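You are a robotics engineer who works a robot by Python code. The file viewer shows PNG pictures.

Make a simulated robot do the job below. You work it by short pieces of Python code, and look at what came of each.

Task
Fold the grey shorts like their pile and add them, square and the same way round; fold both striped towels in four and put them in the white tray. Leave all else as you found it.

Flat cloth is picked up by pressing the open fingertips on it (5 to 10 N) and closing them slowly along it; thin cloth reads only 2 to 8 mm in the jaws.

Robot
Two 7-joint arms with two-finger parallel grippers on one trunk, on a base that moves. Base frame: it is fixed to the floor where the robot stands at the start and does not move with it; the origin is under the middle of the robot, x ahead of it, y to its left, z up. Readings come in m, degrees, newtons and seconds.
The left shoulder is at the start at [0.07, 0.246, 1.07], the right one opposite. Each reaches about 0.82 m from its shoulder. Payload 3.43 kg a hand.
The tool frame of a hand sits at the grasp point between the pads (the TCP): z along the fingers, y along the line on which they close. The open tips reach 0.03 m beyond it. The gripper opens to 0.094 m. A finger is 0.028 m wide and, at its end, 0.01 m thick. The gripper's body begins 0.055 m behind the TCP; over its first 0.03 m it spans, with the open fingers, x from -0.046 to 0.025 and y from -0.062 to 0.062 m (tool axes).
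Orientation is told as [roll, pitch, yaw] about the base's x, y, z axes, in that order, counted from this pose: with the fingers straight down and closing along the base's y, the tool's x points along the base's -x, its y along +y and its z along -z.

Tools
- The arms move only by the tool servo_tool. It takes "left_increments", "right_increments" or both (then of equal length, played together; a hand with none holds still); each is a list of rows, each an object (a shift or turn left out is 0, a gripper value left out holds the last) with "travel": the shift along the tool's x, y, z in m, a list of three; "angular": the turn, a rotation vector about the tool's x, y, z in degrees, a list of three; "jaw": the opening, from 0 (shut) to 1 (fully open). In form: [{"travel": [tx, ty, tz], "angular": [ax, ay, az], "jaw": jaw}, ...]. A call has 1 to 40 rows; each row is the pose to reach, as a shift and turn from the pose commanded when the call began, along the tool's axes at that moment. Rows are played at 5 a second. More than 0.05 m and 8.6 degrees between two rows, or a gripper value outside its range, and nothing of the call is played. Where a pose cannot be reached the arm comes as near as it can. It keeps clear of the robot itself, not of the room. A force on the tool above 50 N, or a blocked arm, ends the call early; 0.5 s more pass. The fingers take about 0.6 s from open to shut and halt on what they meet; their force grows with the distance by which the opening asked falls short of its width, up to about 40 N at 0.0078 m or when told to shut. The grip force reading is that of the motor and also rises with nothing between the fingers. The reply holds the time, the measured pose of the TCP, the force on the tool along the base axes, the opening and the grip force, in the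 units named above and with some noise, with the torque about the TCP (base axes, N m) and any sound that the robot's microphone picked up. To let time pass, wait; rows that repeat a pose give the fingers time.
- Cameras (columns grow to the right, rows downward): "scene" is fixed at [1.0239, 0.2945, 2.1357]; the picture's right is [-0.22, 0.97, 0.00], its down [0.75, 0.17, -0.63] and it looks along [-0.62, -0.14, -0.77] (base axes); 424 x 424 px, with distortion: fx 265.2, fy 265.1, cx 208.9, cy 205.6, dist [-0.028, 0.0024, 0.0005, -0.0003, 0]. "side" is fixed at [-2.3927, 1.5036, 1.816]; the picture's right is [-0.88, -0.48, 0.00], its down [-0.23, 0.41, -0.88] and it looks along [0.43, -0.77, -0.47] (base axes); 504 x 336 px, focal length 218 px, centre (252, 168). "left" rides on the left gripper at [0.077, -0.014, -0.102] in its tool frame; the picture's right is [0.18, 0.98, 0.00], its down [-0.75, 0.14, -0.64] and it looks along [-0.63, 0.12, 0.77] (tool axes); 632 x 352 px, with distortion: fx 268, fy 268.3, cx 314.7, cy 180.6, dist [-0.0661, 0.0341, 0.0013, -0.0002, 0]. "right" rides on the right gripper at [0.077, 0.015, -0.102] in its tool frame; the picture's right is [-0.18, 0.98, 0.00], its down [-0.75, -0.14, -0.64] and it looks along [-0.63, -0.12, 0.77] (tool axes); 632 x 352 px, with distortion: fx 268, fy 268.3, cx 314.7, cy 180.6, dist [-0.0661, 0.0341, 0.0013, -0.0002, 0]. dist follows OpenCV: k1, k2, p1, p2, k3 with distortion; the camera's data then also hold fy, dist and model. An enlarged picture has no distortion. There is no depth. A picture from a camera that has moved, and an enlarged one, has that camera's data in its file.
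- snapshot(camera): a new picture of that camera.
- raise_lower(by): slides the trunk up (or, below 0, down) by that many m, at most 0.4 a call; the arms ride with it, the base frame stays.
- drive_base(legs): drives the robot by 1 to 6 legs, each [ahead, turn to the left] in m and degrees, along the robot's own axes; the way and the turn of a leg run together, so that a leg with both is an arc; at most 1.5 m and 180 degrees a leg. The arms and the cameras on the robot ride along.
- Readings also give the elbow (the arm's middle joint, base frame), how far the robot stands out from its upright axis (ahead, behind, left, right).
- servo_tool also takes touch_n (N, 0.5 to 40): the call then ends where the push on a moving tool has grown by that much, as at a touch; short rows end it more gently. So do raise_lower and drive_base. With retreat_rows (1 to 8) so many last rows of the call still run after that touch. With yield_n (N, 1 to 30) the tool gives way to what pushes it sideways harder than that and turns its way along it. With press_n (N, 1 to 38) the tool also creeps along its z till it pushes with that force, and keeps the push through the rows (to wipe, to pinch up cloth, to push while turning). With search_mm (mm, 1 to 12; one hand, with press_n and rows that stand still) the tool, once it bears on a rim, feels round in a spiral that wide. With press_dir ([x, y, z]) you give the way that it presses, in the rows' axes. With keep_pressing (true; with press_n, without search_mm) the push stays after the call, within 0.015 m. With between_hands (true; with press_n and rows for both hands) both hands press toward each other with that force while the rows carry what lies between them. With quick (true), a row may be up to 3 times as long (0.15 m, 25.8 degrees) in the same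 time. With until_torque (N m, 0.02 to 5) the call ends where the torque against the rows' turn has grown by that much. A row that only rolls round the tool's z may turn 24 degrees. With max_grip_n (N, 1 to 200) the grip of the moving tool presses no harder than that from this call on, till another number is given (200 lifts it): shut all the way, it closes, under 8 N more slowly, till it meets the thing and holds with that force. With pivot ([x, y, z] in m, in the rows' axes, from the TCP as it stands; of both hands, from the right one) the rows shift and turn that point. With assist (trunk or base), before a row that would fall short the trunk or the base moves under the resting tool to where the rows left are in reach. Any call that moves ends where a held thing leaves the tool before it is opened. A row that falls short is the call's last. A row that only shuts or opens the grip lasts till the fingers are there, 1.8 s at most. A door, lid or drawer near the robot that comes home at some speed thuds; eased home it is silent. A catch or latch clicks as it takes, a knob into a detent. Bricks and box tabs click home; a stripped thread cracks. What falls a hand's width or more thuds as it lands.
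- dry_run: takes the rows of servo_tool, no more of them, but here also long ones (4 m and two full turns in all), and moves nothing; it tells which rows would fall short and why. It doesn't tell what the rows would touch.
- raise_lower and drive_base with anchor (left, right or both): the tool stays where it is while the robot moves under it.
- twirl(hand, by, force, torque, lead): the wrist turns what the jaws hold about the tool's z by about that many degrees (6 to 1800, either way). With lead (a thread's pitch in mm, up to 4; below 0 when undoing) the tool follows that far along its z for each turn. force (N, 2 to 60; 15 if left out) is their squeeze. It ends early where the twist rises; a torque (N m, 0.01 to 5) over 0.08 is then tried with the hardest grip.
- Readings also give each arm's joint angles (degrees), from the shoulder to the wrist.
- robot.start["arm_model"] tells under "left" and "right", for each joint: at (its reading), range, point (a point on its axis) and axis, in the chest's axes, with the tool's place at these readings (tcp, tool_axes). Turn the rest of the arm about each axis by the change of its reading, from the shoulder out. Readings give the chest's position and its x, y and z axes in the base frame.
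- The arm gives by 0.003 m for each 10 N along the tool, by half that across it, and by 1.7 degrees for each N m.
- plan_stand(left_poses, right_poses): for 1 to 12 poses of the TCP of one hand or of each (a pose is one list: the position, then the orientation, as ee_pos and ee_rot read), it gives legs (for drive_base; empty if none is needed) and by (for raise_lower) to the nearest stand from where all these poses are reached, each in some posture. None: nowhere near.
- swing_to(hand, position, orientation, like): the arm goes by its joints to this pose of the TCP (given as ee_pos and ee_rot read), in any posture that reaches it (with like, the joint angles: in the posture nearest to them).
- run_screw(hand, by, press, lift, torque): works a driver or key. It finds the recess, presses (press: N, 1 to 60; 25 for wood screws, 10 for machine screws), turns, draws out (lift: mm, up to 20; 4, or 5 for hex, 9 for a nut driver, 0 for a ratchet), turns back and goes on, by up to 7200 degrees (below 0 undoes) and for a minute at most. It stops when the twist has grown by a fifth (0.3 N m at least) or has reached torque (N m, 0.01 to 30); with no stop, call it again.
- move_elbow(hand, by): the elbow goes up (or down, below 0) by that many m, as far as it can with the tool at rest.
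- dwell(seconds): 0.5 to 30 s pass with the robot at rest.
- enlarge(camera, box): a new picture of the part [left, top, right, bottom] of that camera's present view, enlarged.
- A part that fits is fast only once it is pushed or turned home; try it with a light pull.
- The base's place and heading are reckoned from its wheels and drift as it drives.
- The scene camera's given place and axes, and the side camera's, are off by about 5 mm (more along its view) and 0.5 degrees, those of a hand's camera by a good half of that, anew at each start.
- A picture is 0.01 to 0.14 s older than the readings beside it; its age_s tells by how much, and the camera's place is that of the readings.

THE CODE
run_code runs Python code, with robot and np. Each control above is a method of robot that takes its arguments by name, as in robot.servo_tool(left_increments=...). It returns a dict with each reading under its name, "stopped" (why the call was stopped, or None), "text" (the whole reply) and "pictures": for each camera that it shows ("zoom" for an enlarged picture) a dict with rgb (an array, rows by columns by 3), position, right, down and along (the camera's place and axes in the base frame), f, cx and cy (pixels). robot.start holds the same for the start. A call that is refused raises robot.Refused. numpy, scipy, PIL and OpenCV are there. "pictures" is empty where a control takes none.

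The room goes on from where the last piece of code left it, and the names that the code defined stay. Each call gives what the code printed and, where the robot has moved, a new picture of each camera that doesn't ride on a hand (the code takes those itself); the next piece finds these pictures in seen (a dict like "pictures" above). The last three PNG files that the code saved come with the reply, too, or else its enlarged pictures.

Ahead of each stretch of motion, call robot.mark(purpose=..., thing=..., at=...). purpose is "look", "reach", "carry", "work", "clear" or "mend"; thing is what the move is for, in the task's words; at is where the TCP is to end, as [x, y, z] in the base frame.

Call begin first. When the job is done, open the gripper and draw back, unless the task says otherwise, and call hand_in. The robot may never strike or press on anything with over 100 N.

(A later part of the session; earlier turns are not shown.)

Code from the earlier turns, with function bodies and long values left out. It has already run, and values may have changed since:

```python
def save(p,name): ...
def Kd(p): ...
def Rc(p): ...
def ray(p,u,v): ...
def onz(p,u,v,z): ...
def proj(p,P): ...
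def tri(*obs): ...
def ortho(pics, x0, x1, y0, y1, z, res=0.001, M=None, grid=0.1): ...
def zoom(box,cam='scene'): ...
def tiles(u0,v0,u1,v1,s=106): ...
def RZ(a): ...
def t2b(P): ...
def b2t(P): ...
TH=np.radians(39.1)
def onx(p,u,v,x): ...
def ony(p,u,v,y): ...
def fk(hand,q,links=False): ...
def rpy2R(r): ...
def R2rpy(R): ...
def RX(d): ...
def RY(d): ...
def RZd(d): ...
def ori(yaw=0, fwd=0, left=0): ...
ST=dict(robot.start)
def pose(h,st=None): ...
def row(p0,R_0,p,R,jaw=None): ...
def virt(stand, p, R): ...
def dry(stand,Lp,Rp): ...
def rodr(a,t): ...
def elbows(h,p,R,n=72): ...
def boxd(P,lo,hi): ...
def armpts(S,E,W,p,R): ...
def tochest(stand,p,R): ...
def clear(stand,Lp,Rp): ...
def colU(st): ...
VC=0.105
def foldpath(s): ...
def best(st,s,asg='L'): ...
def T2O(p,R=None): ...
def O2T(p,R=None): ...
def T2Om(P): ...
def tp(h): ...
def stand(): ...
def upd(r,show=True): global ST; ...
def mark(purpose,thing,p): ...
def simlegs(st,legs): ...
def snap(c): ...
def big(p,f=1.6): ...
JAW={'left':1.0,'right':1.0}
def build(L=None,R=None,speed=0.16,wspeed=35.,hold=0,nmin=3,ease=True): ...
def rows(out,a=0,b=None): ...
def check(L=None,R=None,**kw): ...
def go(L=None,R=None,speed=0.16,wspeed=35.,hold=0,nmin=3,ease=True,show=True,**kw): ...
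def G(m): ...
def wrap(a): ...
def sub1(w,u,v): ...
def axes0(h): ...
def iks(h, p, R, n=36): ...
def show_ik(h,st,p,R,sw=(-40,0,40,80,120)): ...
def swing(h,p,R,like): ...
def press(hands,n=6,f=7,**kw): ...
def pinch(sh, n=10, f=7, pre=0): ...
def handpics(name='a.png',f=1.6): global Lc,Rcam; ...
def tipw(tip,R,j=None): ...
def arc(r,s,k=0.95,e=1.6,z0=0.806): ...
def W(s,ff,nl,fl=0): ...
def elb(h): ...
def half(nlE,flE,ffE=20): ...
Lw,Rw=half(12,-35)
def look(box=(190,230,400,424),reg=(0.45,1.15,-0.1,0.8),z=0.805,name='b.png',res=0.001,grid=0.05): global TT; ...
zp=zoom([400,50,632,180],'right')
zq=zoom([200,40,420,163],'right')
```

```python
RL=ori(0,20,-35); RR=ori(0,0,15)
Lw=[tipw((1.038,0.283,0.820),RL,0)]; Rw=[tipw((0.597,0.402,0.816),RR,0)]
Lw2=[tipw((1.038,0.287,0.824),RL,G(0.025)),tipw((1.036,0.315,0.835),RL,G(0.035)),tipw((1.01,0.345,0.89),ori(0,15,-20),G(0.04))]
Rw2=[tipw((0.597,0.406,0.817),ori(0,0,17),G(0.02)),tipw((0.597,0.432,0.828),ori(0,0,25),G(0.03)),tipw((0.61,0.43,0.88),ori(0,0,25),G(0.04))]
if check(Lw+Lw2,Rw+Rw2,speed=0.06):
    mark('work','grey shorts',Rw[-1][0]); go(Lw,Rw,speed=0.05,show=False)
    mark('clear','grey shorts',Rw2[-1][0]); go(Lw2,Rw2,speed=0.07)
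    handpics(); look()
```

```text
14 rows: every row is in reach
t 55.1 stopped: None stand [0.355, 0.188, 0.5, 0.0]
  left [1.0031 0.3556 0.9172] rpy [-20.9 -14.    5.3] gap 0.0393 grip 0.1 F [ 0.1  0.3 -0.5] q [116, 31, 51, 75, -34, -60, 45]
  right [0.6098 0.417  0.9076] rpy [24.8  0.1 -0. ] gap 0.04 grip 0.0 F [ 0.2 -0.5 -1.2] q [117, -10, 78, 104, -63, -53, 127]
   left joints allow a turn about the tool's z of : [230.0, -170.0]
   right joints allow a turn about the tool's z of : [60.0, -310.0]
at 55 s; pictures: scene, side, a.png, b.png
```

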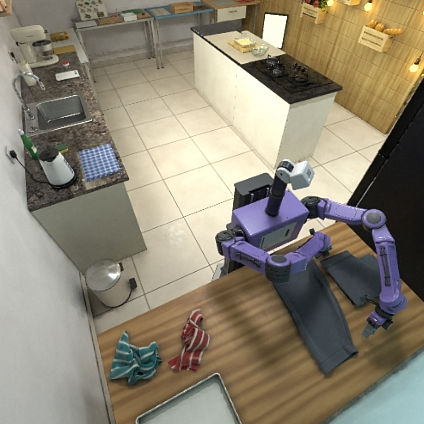

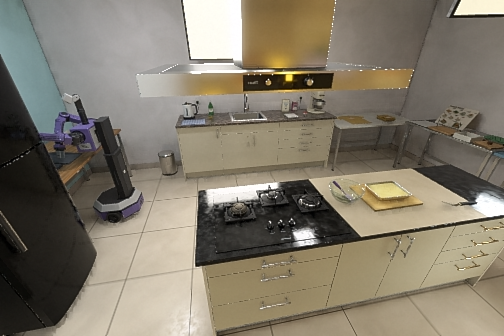

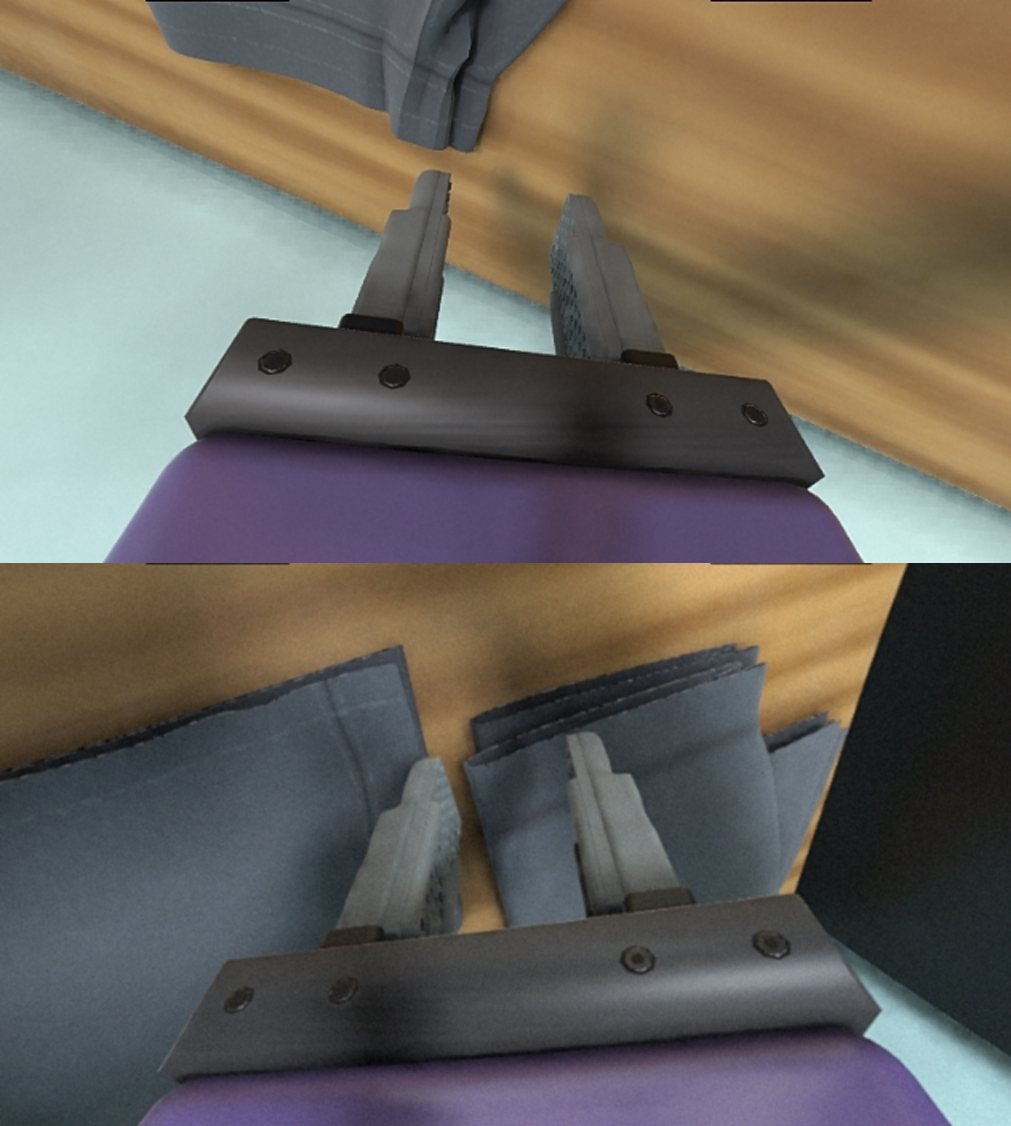

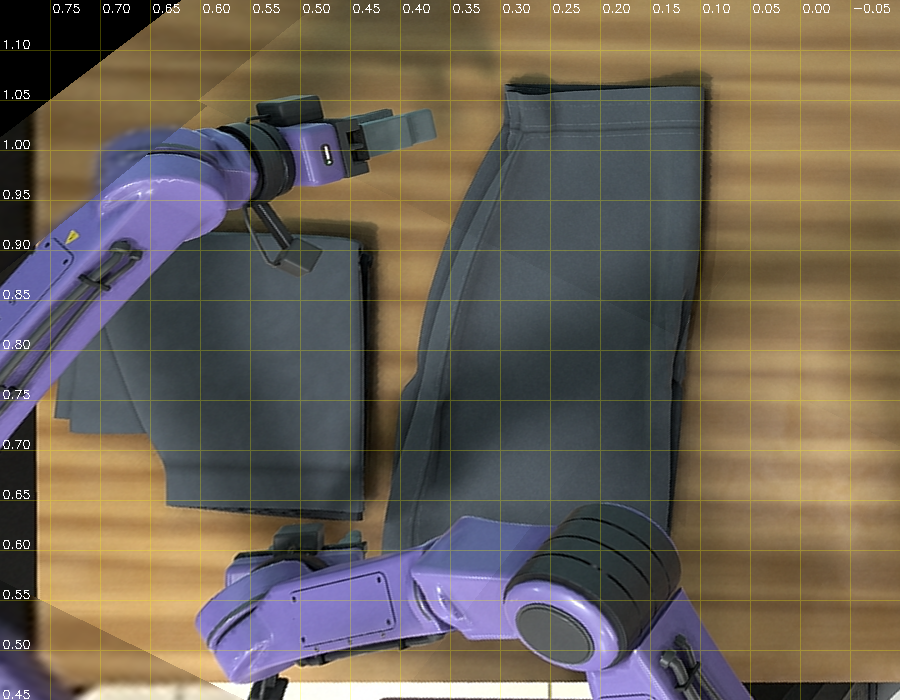

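```python
def avgzoom(box,n=4,cam='scene'):
    zs=[zoom(box,cam) for i in range(n)]; z=dict(zs[0]); z['rgb']=np.mean([q['rgb'] for q in zs],0).astype(np.uint8); return z
def bright(im,g=0.7,a=400,b=60): return np.clip((im/255.)**g*a-b,0,255).astype(np.uint8)
z1_=avgzoom([295,305,370,380]); z2_=avgzoom([272,250,347,325])
save(bright(big(z1_,2.2)),'a.png'); save(bright(big(z2_,2.2)),'b.png')
save(bright(big(zoom([80,0,380,167],'left'),1.7)),'c.png')
```

```text
at 55 s; pictures: a.png, b.png, c.png
```

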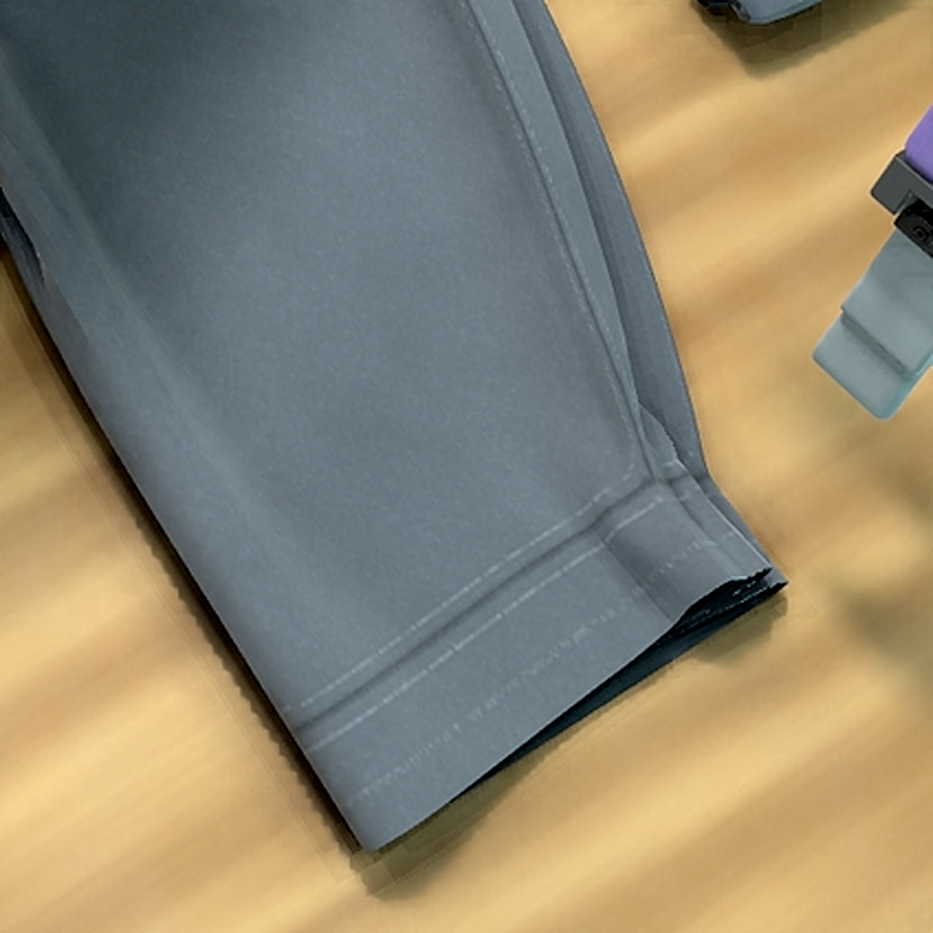

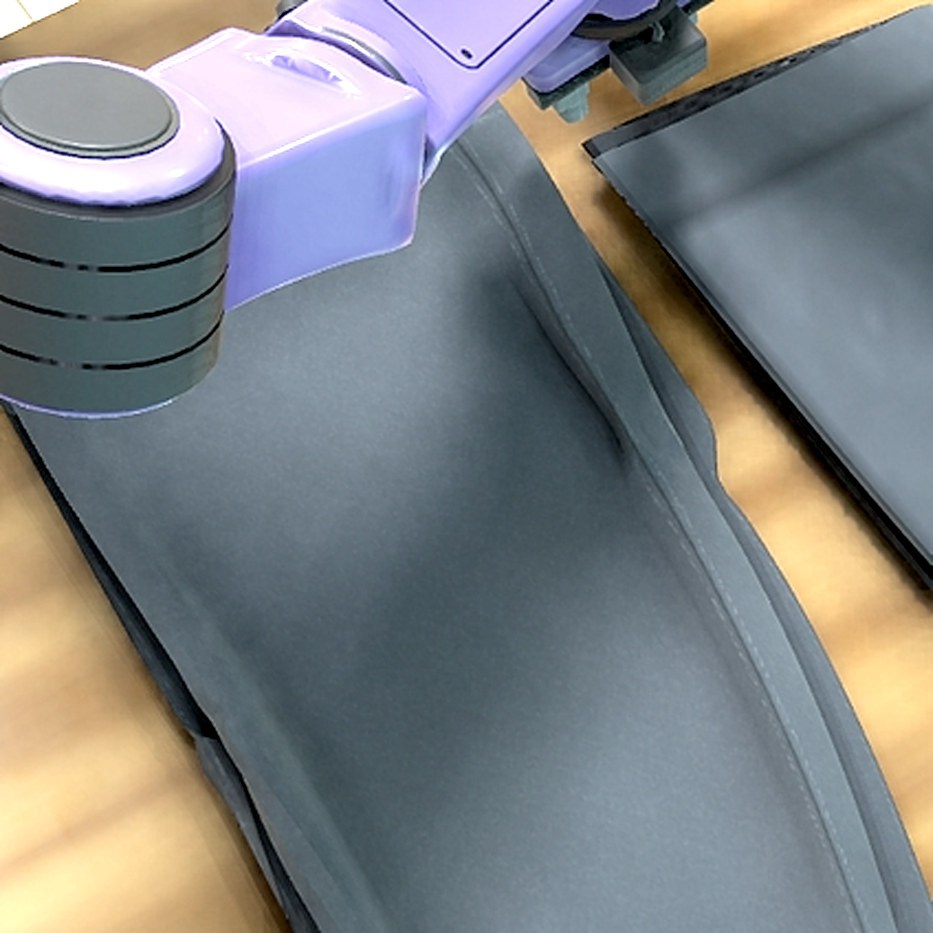

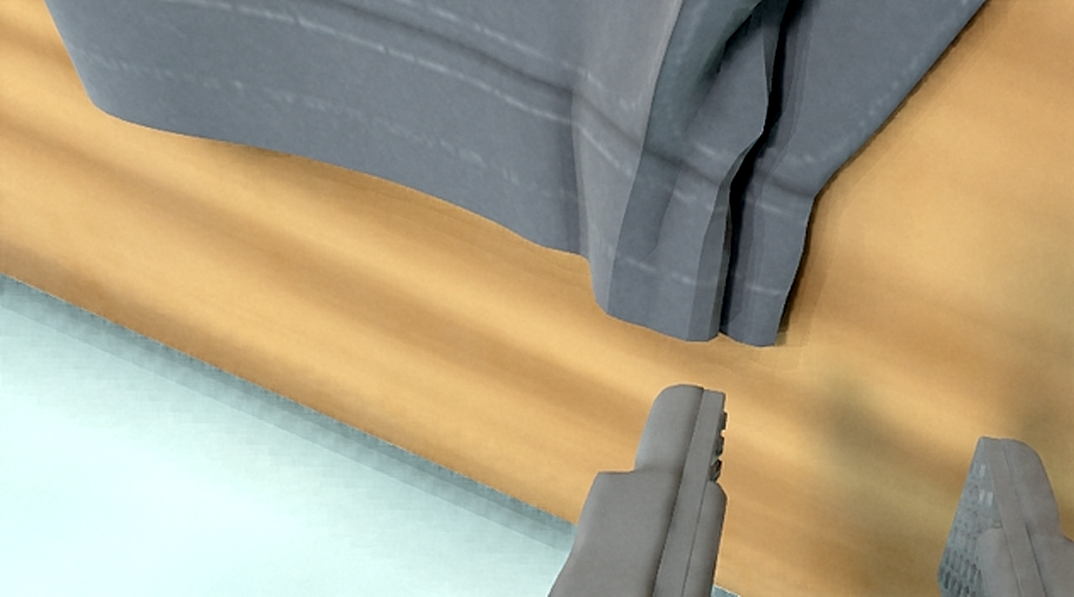

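```python
st=stand(); st2=(0.425,st[1],st[2],0)
for h,v,y in(('left',0.275,-90),('right',0.128,90)):
    print(h); w=tipw((1.035,v,0.803),ori(y,-7)); show_ik(h,st2,w[0],w[1],sw=(0,40,80))
    print('  end'); w=tipw((0.55,v,0.82),ori(y,25)); show_ik(h,(0.15,st[1],st[2],0),w[0],w[1],sw=(20,40,80))
# fridge side
Rq=snap('right'); 
print(O2T(onz(Rq,908/1.6,(565-563)/1.6,0.8)),O2T(onz(Rq,797/1.6,(890-563)/1.6,0.8)))
print('wall/fridge',O2T(onz(Rq,880/1.6,(950-563)/1.6,0.8)))
zf=zoom([330,60,424,300]); save(big(zf,2),'a.png')
zg=zoom([0,40,200,336],'side'); save(big(zg,2),'b.png')
```

```text
left
    sw 0 [112, -15, 6, 49, 26, -82, -52] [0.34 0.17 0.08]
    sw 0 [112, -15, 6, 49, 158, 82, 81] [0.34 0.17 0.08]
    sw 40 [105, 1, 41, 49, -14, -88, -34] [0.36 0.23 0.05]
    sw 40 [105, 1, 41, 49, 114, 88, 94] [0.36 0.23 0.05]
    sw 80 [90, 10, 79, 49, -45, -106, -19] [ 0.36  0.27 -0.  ]
    sw 80 [90, 10, 79, 49, 68, 106, 94] [ 0.36  0.27 -0.  ]
  end
    sw 20 [149, 3, 36, 136, -90, -36, 39] [0.24 0.24 0.24]
    sw 20 [149, 3, 36, 136, 72, 36, -159] [0.24 0.24 0.24]
    sw 40 [137, 18, 43, 136, -90, -56, 39] [0.28 0.32 0.19]
    sw 40 [137, 18, 43, 136, 60, 56, -170] [0.28 0.32 0.19]
    sw 80 [99, 40, 72, 136, -90, -95, 39] [0.31 0.41 0.03]
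    sw 80 [99, 40, 72, 136, 32, 95, 161] [0.31 0.41 0.03]
right
    sw 0 [111, -17, 6, 47, 26, -83, -49] [ 0.34 -0.16  0.07]
    sw 0 [111, -17, 6, 47, 158, 83, 83] [ 0.34 -0.16  0.07]
    sw 40 [105, -1, 42, 47, -13, -89, -32] [ 0.36 -0.22  0.05]
    sw 40 [105, -1, 42, 47, 114, 89, 95] [ 0.36 -0.22  0.05]
    sw 80 [90, 7, 79, 47, -44, -106, -17] [ 0.36 -0.25 -0.01]
    sw 80 [90, 7, 79, 47, 69, 106, 96] [ 0.36 -0.25 -0.01]
  end
    sw 20 [148, 0, 39, 134, -86, -38, 40] [ 0.24 -0.23  0.23]
    sw 20 [148, 0, 39, 134, 75, 38, -159] [ 0.24 -0.23  0.23]
    sw 40 [135, 15, 46, 134, -87, -58, 42] [ 0.29 -0.3   0.19]
    sw 40 [135, 15, 46, 134, 62, 58, -169] [ 0.29 -0.3   0.19]
    sw 80 [98, 35, 73, 134, -88, -98, 43] [ 0.32 -0.39  0.03]
    sw 80 [98, 35, 73, 134, 32, 98, 164] [ 0.32 -0.39  0.03]
[0.6176 0.7821 0.8   ] [0.9495 0.792  0.8   ]
wall/fridge [1.3377 1.1549 0.8   ]
at 55 s; pictures: a.png, b.png
```

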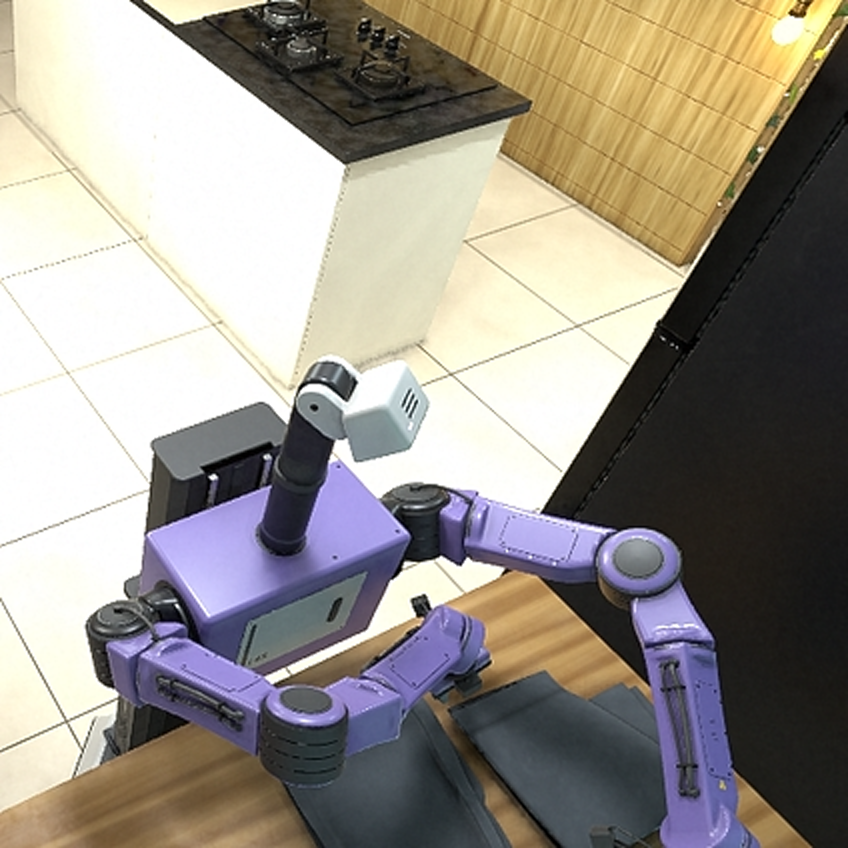

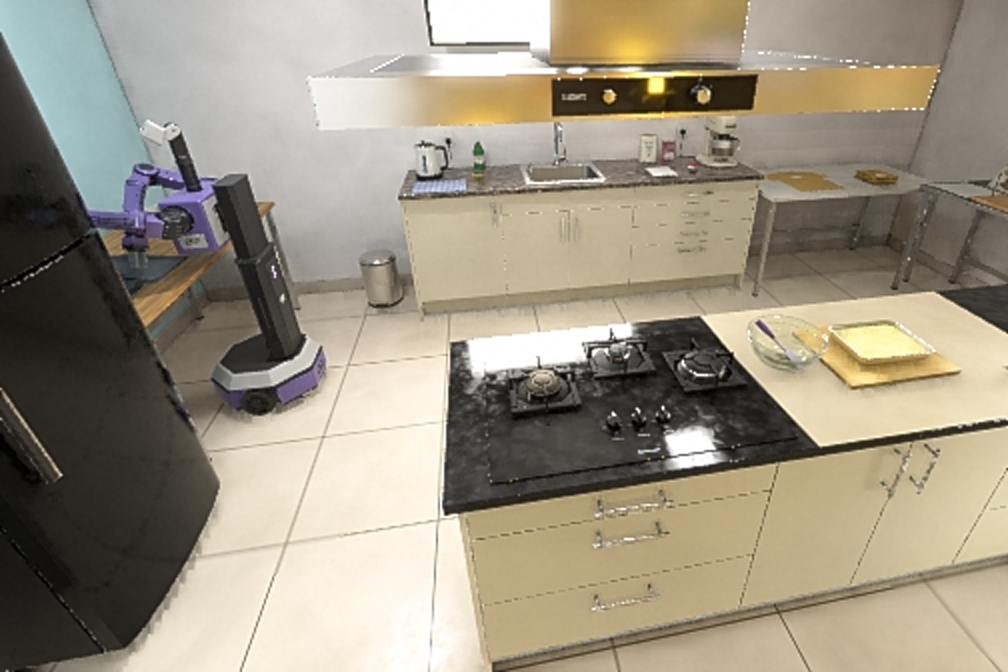

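```python
X,e=tri((zf,657/2,326/2),(zg,94/2,232/2)); print('fridge door gap corner',b2t(X),e)
print('fridge foot',b2t(onz(zg,219/2,487/2,0.02)))
mark('reach','grey shorts',[1.035,0.2,0.84])
upd(robot.drive_base(legs=[[0.07,0]]),False)
Lw=[((1.02,0.32,0.91),ori(-45,5,-10),G(0.05)),tipw((1.033,0.275,0.85),ori(-90,-7),G(0.056))]
Rw=[((0.82,0.2,0.92),ori(45,0,10),G(0.05)),tipw((1.033,0.128,0.85),ori(90,-7),G(0.056))]
if check(Lw,Rw,speed=0.2):
    go(Lw,Rw,speed=0.2); handpics()
    save(np.hstack([bright(ortho([p],0.9,1.15,0.05,0.35,0.808,0.0005,T2Om,0.02)) for p in(Lc,Rcam)]),'b.png')
```

```text
fridge door gap corner [0.3686 0.902  1.2264] [np.float64(0.005955955539494185), np.float64(0.0059559555394940265)]
fridge foot [0.3594 0.8963 0.02  ]
16 rows: every row is in reach
t 60.9 stopped: None stand [0.423, 0.192, 0.5, 0.0]
  left [1.0354 0.275  0.8796] rpy [ -6.8   0.  -89.9] gap 0.0554 grip 0.1 F [-1.8  0.2 -0.1] q [102, 8, 64, 52, -29, -102, -21]
  right [1.0356 0.1276 0.8799] rpy [ 7.2  0.1 90.1] gap 0.0561 grip 0.1 F [-0.6 -2.  -2.5] q [93, 9, 83, 50, -42, -113, -12]
   left joints allow a turn about the tool's z of : [170.0, -220.0]
   right joints allow a turn about the tool's z of : [210.0, -170.0]
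at 61 s; pictures: scene, side, a.png, b.png
```

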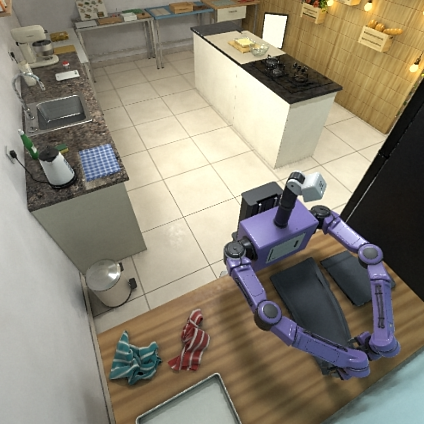

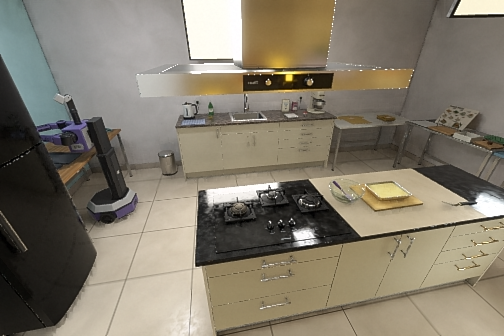

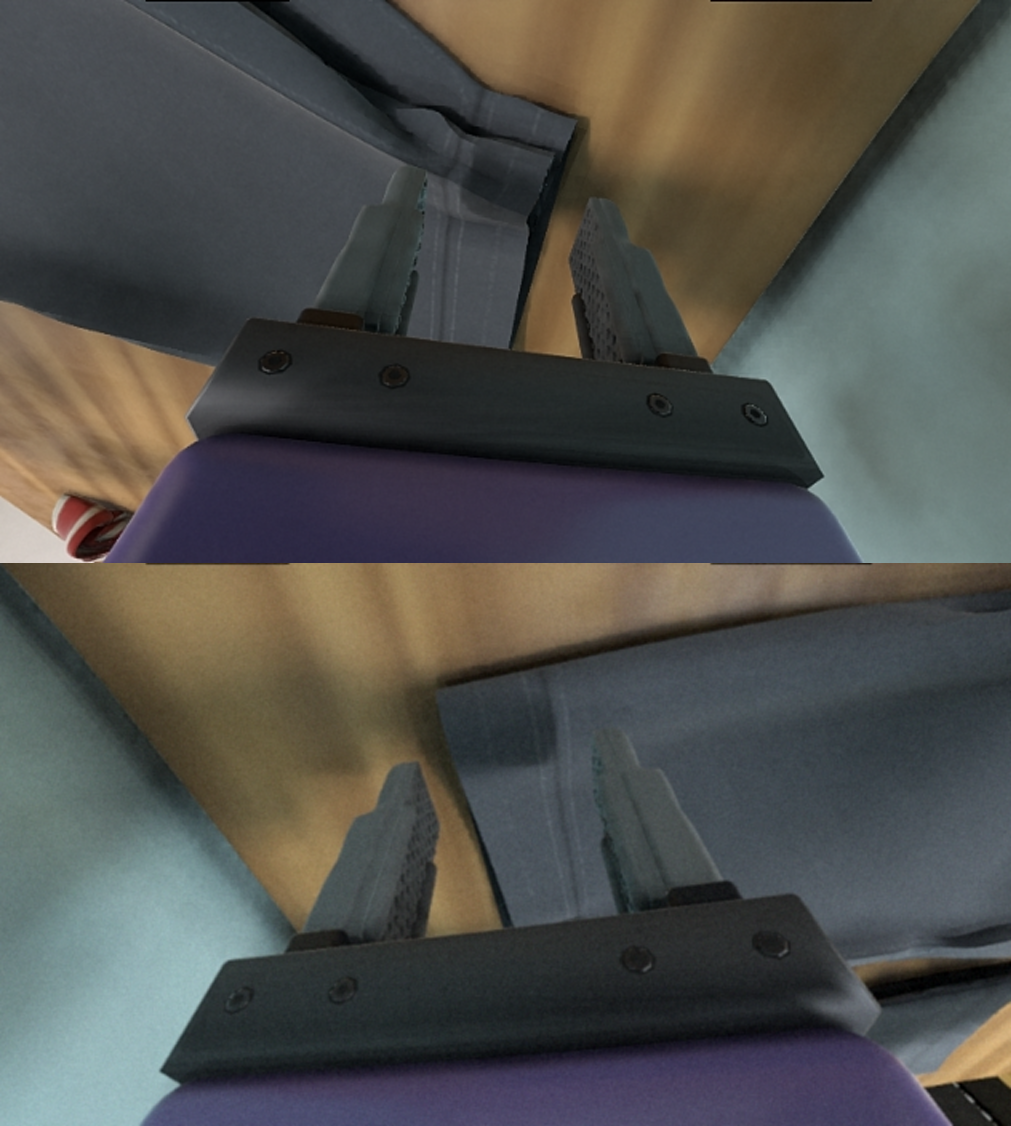

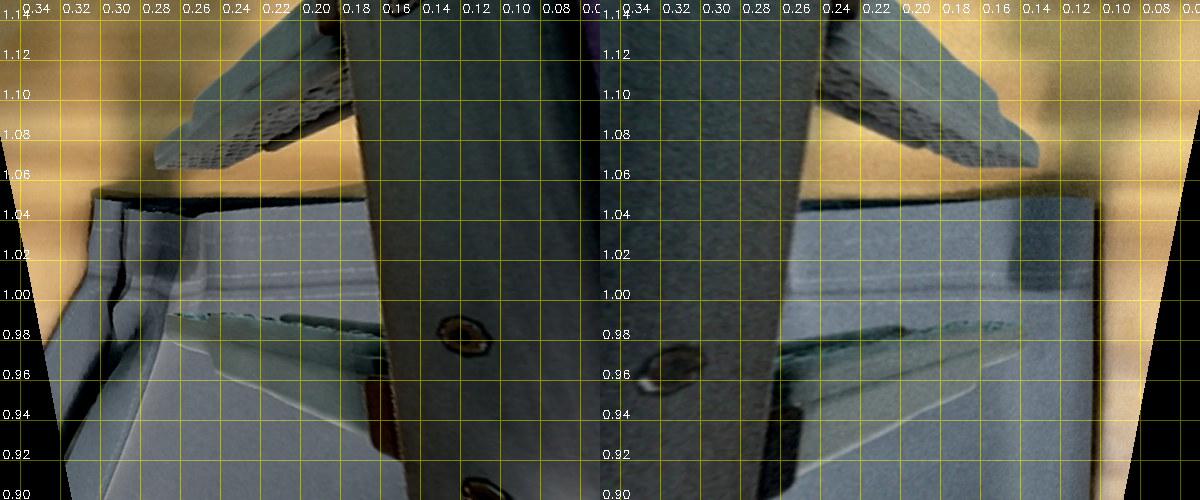

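```python
tq0={h:np.array(ST[h+'_ft_torque']) for h in('left','right')}; f0={h:np.array(ST[h+'_wrist_force']) for h in('left','right')}
mark('reach','grey shorts',[1.033,0.2,0.835])
go([tipw((1.0295,0.272,0.809),ori(-90,-7))],[tipw((1.0295,0.127,0.809),ori(90,-7))],speed=0.06,show=False)
press(['left','right'],8,8)
def load():
    for h in('left','right'): print(h,'dF',RZ(TH).T@(np.array(ST[h+'_wrist_force'])-f0[h]),'dT',RZ(TH).T@(np.array(ST[h+'_ft_torque'])-tq0[h]),'tip',tp(h)[0]+0.03*tp(h)[1][:,2])
load()
def tipzoom(name='a.png',box=(190,50,440,190)):
    za=zoom(box,'right'); zb=zoom(box,'left'); save(bright(big(np.vstack([zb['rgb'],za['rgb']]),1.4)),name)
tipzoom()
```

```text
t 64.5 stopped: None stand [0.423, 0.192, 0.5, 0.0]
  left [1.033  0.2725 0.8352] rpy [ -6.5   0.  -90. ] gap 0.0554 grip 0.3 F [-1.   2.5  8.2] q [98, 7, 62, 51, -33, -96, -24]
  right [1.0328 0.1278 0.8333] rpy [ 5.8  0.1 90. ] gap 0.0561 grip 0.5 F [ 2.8 -3.8  8.7] q [90, 10, 80, 52, -47, -105, -15]
   left_mean force : [-1.67, 0.51, 5.84]
   right_mean force : [2.89, -0.87, 5.29]
   left joints allow a turn about the tool's z of : [160.0, -220.0]
   right joints allow a turn about the tool's z of : [220.0, -160.0]
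left dF [0.8297 2.2894 8.3   ] dT [ 0.0048 -0.1843  0.04  ] tip [1.0296 0.2725 0.8054]
right dF [ 3.3904 -1.8533 11.2   ] dT [-0.0801 -0.2571  0.01  ] tip [1.0297 0.1277 0.8035]
at 65 s; pictures: scene, side, a.png
```

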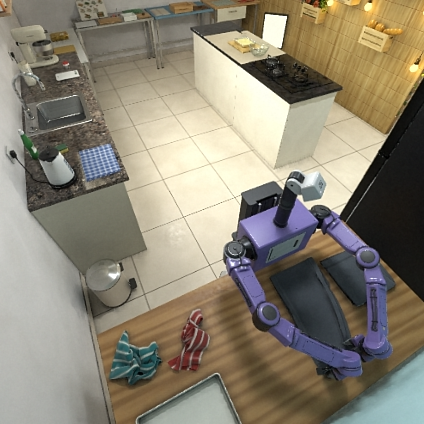

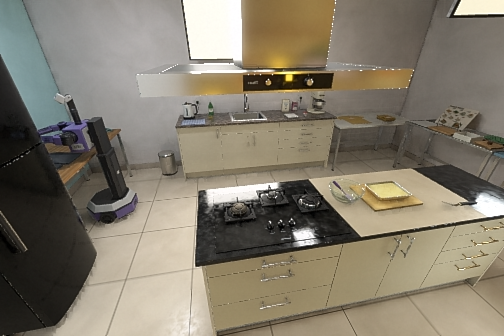

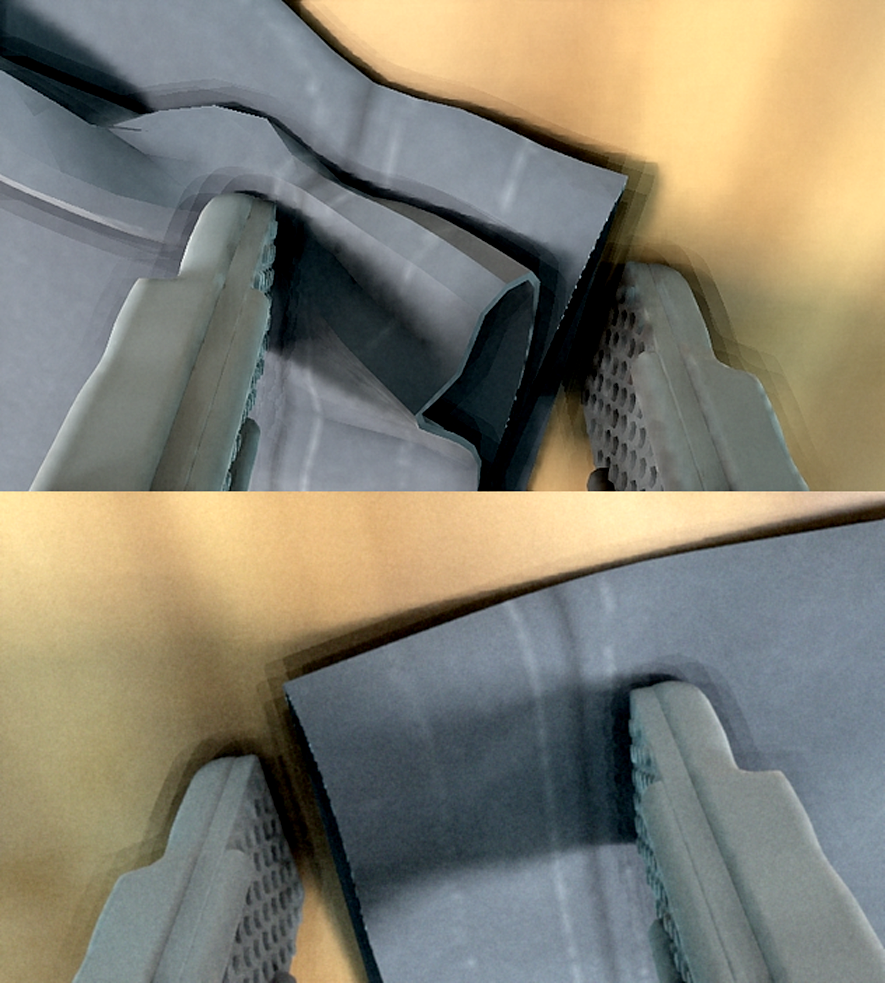

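```python
def pinch(sh,n=10,f=7,pre=0,show=True):
    # sh: hand -> shift of the TCP (table axes) while the jaws close
    kw={}
    for h,s in sh.items():
        j0=JAW[h]; rs=[{'travel':[0,0,0],'jaw':j0}]*pre; d=tp(h)[1].T@np.array(s,float)
        for i in range(1,n+1):
            a=i/n; b=min(1,(i+1)/(n*0.9))
            rs.append({'travel':[float(x) for x in d*b],'jaw':float(j0*(1-a))})
        rs+= [rs[-1]]; kw[h+'_increments']=rs
    r=upd(robot.servo_tool(**kw,press_n=f),show)
    for h in sh: JAW[h]=0.
    return r
mark('work','grey shorts',[1.015,0.2,0.835])
pinch({'left':(-0.018,0,0),'right':(-0.018,0,0)},n=11,f=8); load(); tipzoom()
```

```text
t 72.1 stopped: None stand [0.423, 0.192, 0.5, 0.0]
  left [1.0141 0.2711 0.8358] rpy [ -7.1  -0.4 -90.3] gap 0.0083 grip 33.6 F [-0.5 -1.   8.9] q [100, 10, 61, 59, -33, -94, -22]
  right [1.0146 0.1278 0.8338] rpy [ 6.5 -0.2 89.9] gap 0.007 grip 17.1 F [ 2.7 -0.9  7.2] q [91, 13, 79, 59, -46, -104, -12]
   left_mean force : [0.14, -1.17, 8.19]
   right_mean force : [2.65, 0.65, 7.78]
   left joints allow a turn about the tool's z of : [170.0, -230.0]
   right joints allow a turn about the tool's z of : [220.0, -170.0]
left dF [ 1.2562 -1.1498  9.    ] dT [0.0306 0.1169 0.    ] tip [1.0103 0.2709 0.806 ]
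right dF [3.3034 1.0523 9.7   ] dT [ 0.0267  0.017  -0.02  ] tip [1.0112 0.1279 0.804 ]
at 72 s; pictures: scene, side, a.png
```

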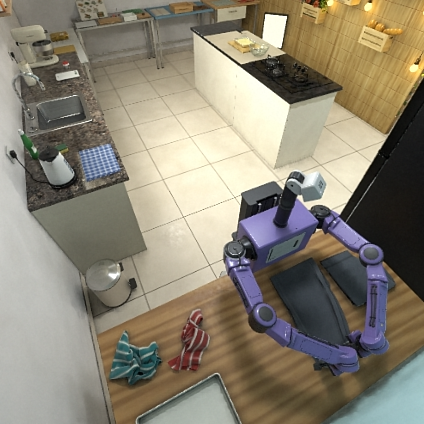

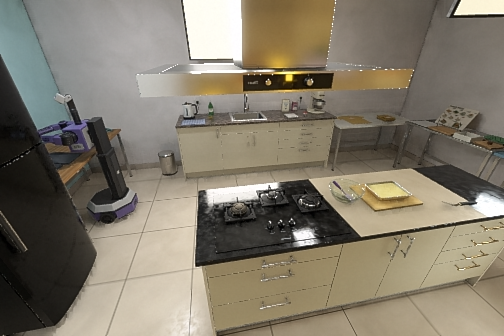

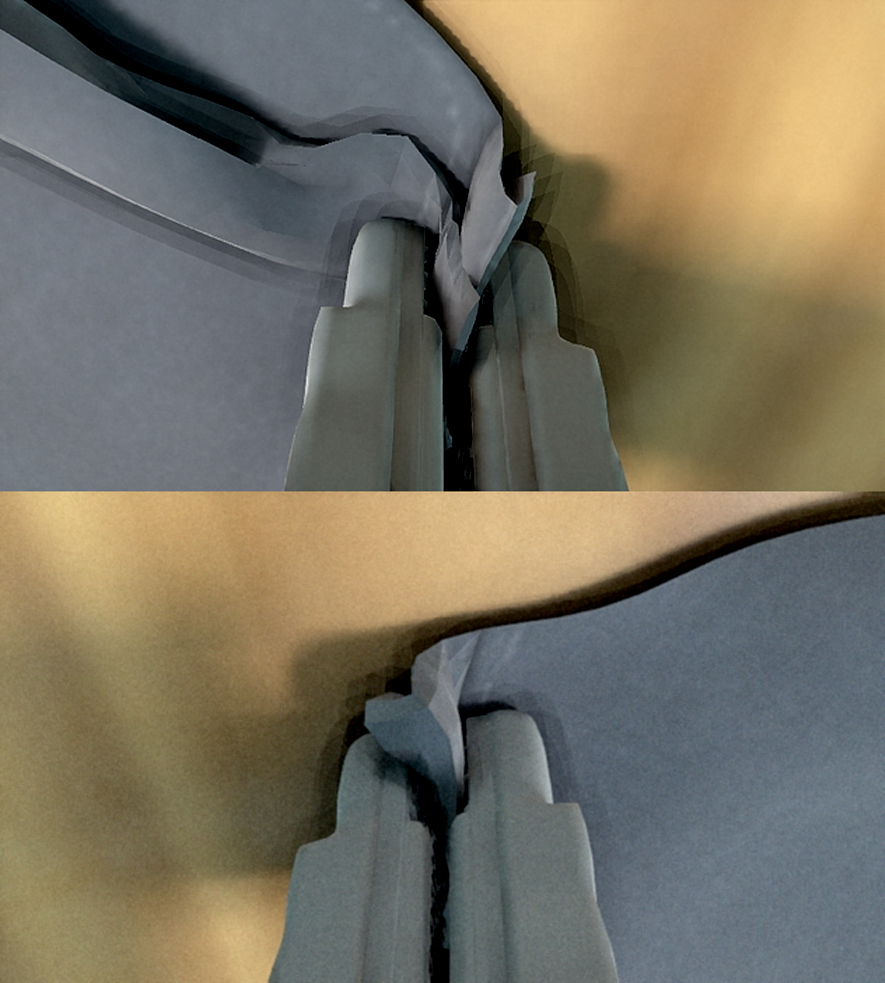

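```python
path=[(1.006,0.83,-5),(0.98,0.895,0),(0.945,0.945,5),(0.905,0.975,10)]
Lw=[tipw((u,0.2715,z),ori(-90,f)) for u,z,f in path]; Rw=[tipw((u,0.1275,z),ori(90,f)) for u,z,f in path]
if check(Lw,Rw,speed=0.12):
    mark('work','grey shorts',[0.53,0.2,0.85]); go(Lw,Rw,speed=0.12); handpics(); save(bright(big(zoom([260,250,400,400]),2)),'b.png')
```

```text
11 rows: every row is in reach
t 74.9 stopped: None stand [0.423, 0.192, 0.5, 0.0]
  left [0.9011 0.271  0.9985] rpy [ 10.    0.6 -89.7] gap 0.008 grip 31.7 F [-0.8 -0.1 -1.4] q [132, 28, 63, 105, -39, -88, 2]
  right [0.9011 0.1275 0.9991] rpy [-9.5  0.1 89.9] gap 0.0062 grip 14.1 F [ 0.  -1.8 -2.1] q [116, 32, 81, 104, -44, -104, 14]
   left joints allow a turn about the tool's z of : [220.0, -230.0]
   right joints allow a turn about the tool's z of : [230.0, -220.0]
at 75 s; pictures: scene, side, a.png, b.png
```

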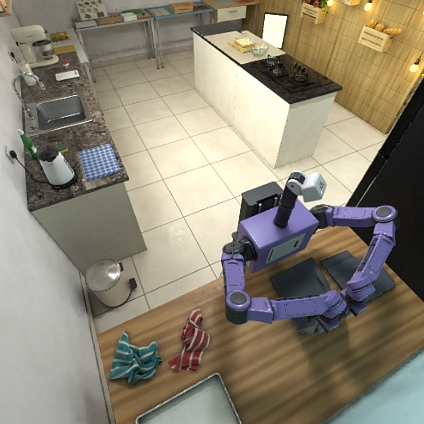

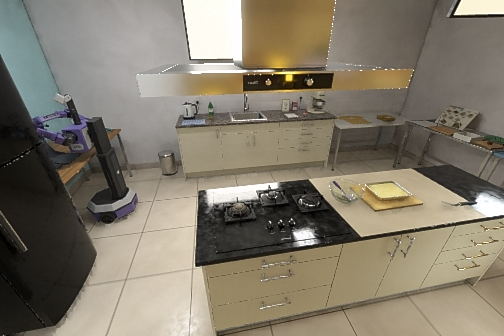

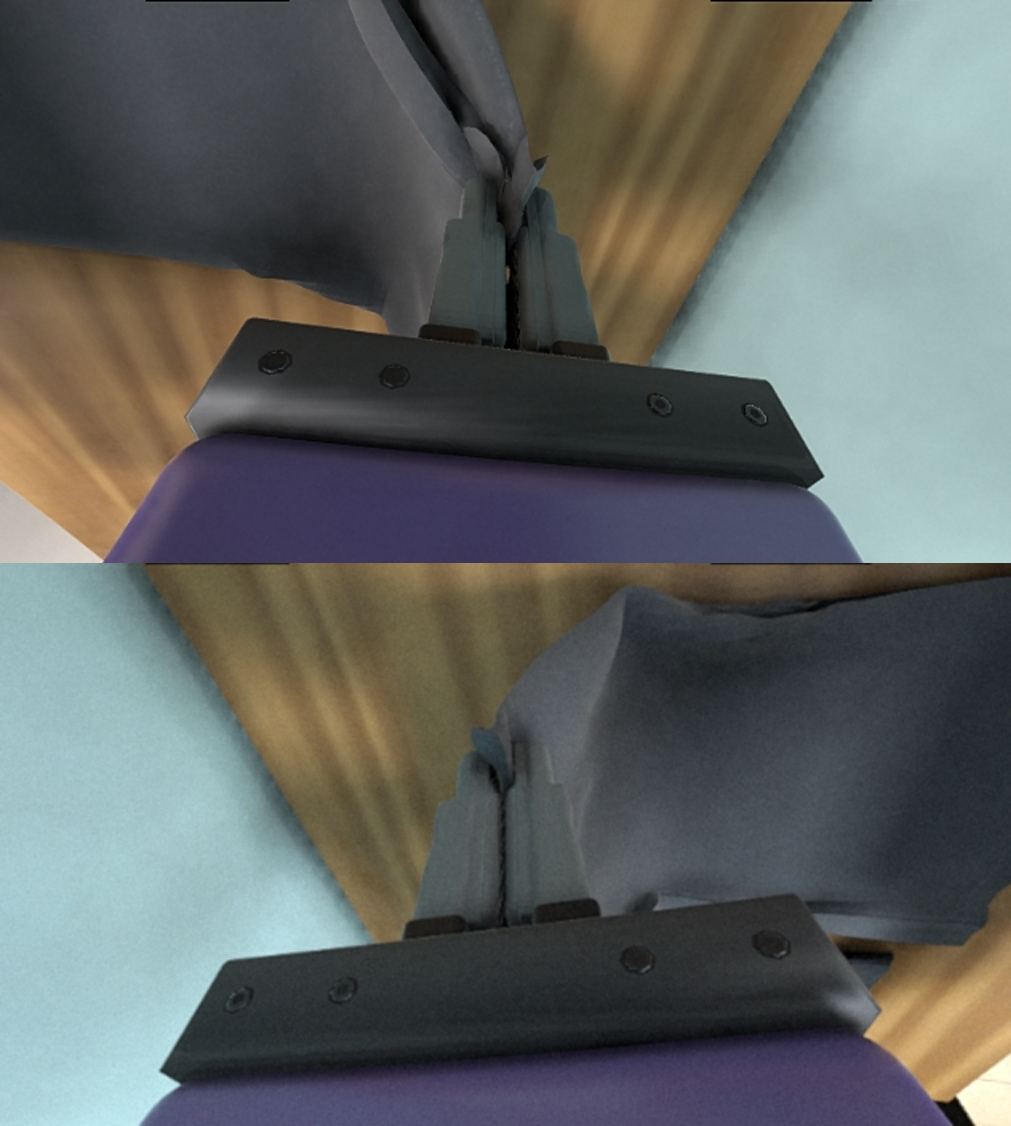

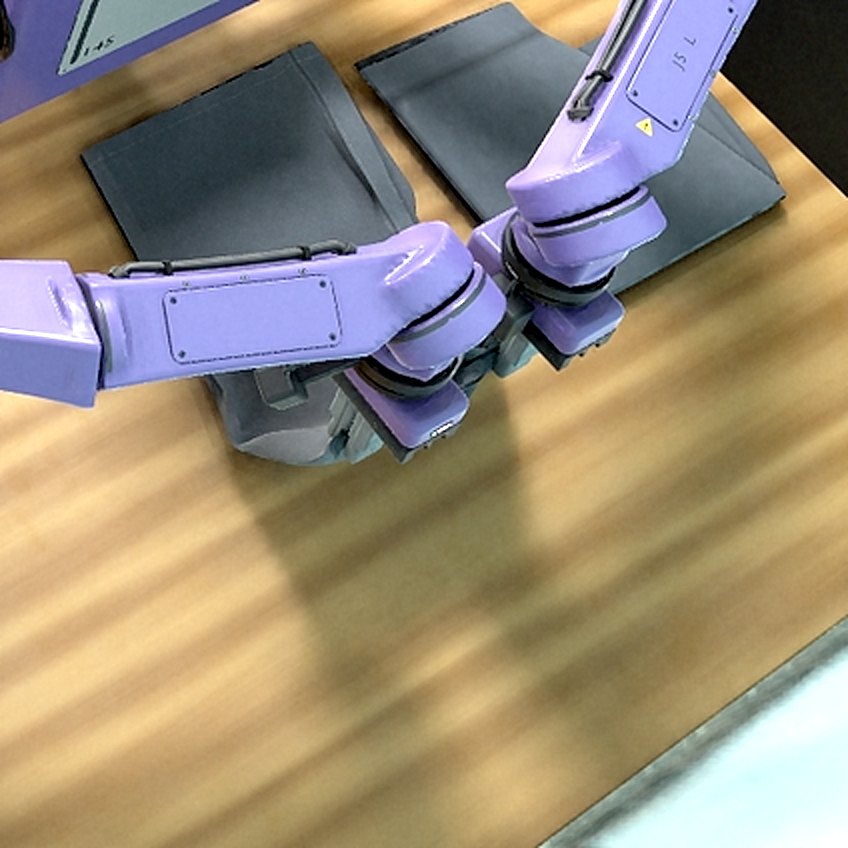

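```python
mark('work','grey shorts',[0.53,0.2,0.85])
upd(robot.drive_base(legs=[[-0.255,0]]))
path=[(0.605,0.93,18),(0.57,0.875,26),(0.552,0.835,32)]
Lw=[tipw((u,0.2715,z),ori(-90,f)) for u,z,f in path]; Rw=[tipw((u,0.1275,z),ori(90,f)) for u,z,f in path]
if check(Lw,Rw,speed=0.1):
    go(Lw,Rw,speed=0.1); handpics(); look(box=(220,200,400,380),reg=(0.4,1.0,0,0.8),z=0.815)
```

```text
t 77.1 stopped: None stand [0.171, 0.19, 0.5, 0.0]
  left [0.6458 0.2678 0.9996] rpy [ 10.    0.6 -90. ] gap 0.008 grip 31.8 F [-1.3 -0.1 -1.3] q [132, 28, 63, 105, -39, -88, 2]
  right [0.646  0.1242 0.9998] rpy [-9.7  0.1 89.7] gap 0.0062 grip 13.3 F [ 0.1 -1.6 -2.9] q [116, 32, 81, 105, -44, -104, 14]
12 rows: every row is in reach
t 80.1 stopped: None stand [0.171, 0.19, 0.5, 0.0]
  left [0.5371 0.2711 0.8604] rpy [ 31.9   0.1 -89.9] gap 0.0078 grip 31.6 F [-0.6  0.6  0.2] q [132, 22, 50, 142, -95, -72, 53]
  right [0.537  0.128  0.8601] rpy [-31.8  -0.2  89.9] gap 0.0062 grip 13.8 F [ 0.6 -1.9 -1. ] q [110, 30, 65, 140, -92, -95, 54]
   left joints allow a turn about the tool's z of : [230.0, -120.0]
   right joints allow a turn about the tool's z of : [110.0, -220.0]
at 80 s; pictures: scene, side, a.png, b.png
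```

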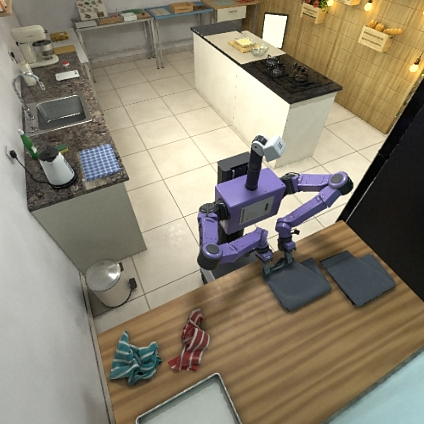

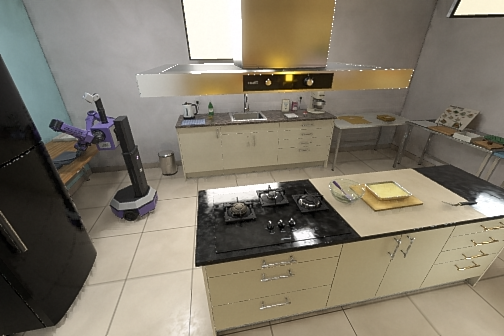

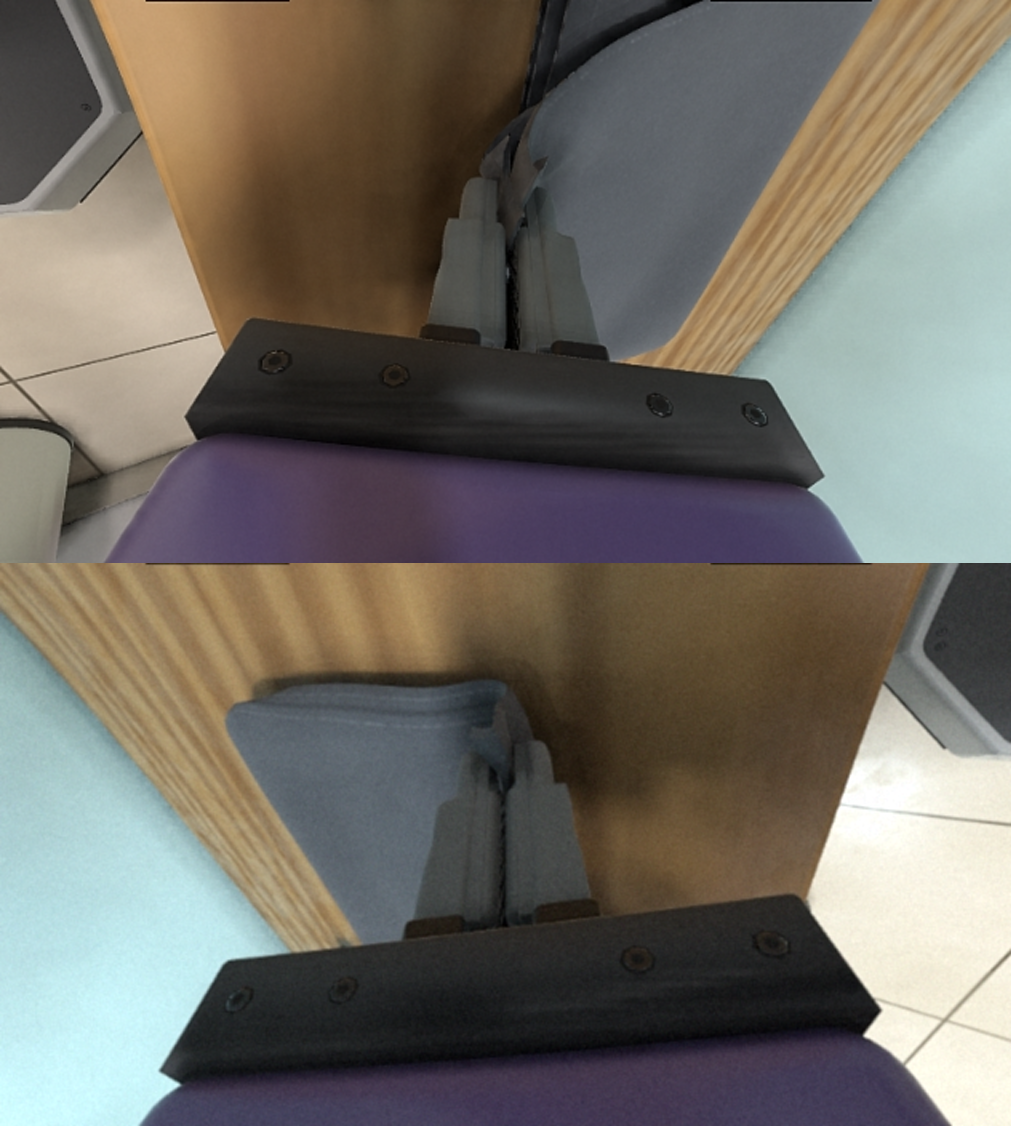

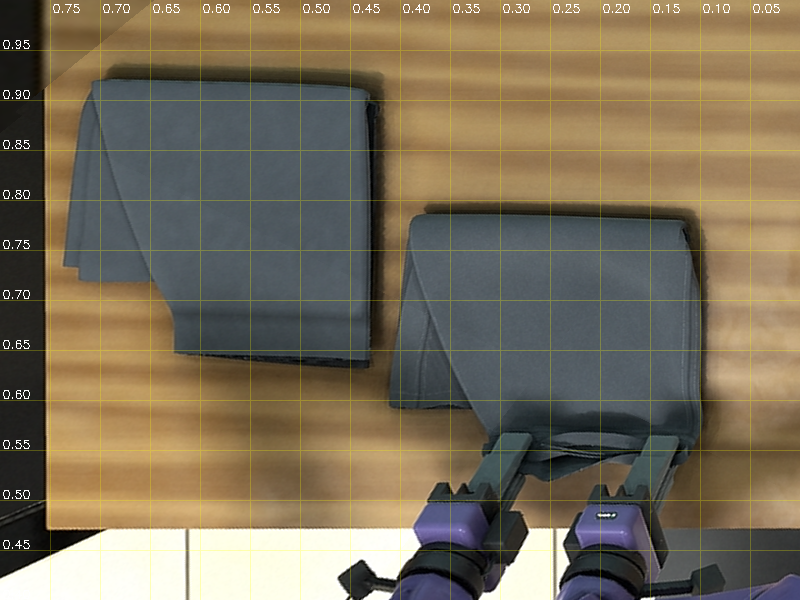

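```python
path=[(0.553,0.821,32,0),(0.548,0.822,30,G(0.03)),(0.515,0.823,18,G(0.04)),(0.495,0.835,8,G(0.045)),(0.52,0.90,3,G(0.06))]
Lw=[tipw((u,0.2715,z),ori(-90,f),j) for u,z,f,j in path]; Rw=[tipw((u,0.1275,z),ori(90,f),j) for u,z,f,j in path]
if check(Lw,Rw,speed=0.07):
    mark('clear','grey shorts',Lw[-1][0]); go(Lw,Rw,speed=0.07); handpics(); look(box=(220,200,400,380),reg=(0.4,1.0,0,0.8),z=0.815)
```

```text
13 rows: every row is in reach
t 83.2 stopped: None stand [0.171, 0.19, 0.5, 0.0]
  left [0.518  0.2718 0.9296] rpy [  3.1  -0.1 -90. ] gap 0.0596 grip 0.1 F [-2.2 -0.  -1. ] q [134, 34, 60, 130, -43, -78, 14]
  right [0.5174 0.1272 0.9302] rpy [-3.2  0.  90. ] gap 0.0603 grip 0.1 F [-0.2 -1.8 -2. ] q [115, 36, 78, 129, -47, -96, 29]
   left joints allow a turn about the tool's z of : [240.0, -210.0]
   right joints allow a turn about the tool's z of : [200.0, -240.0]
at 83 s; pictures: scene, side, a.png, b.png
```

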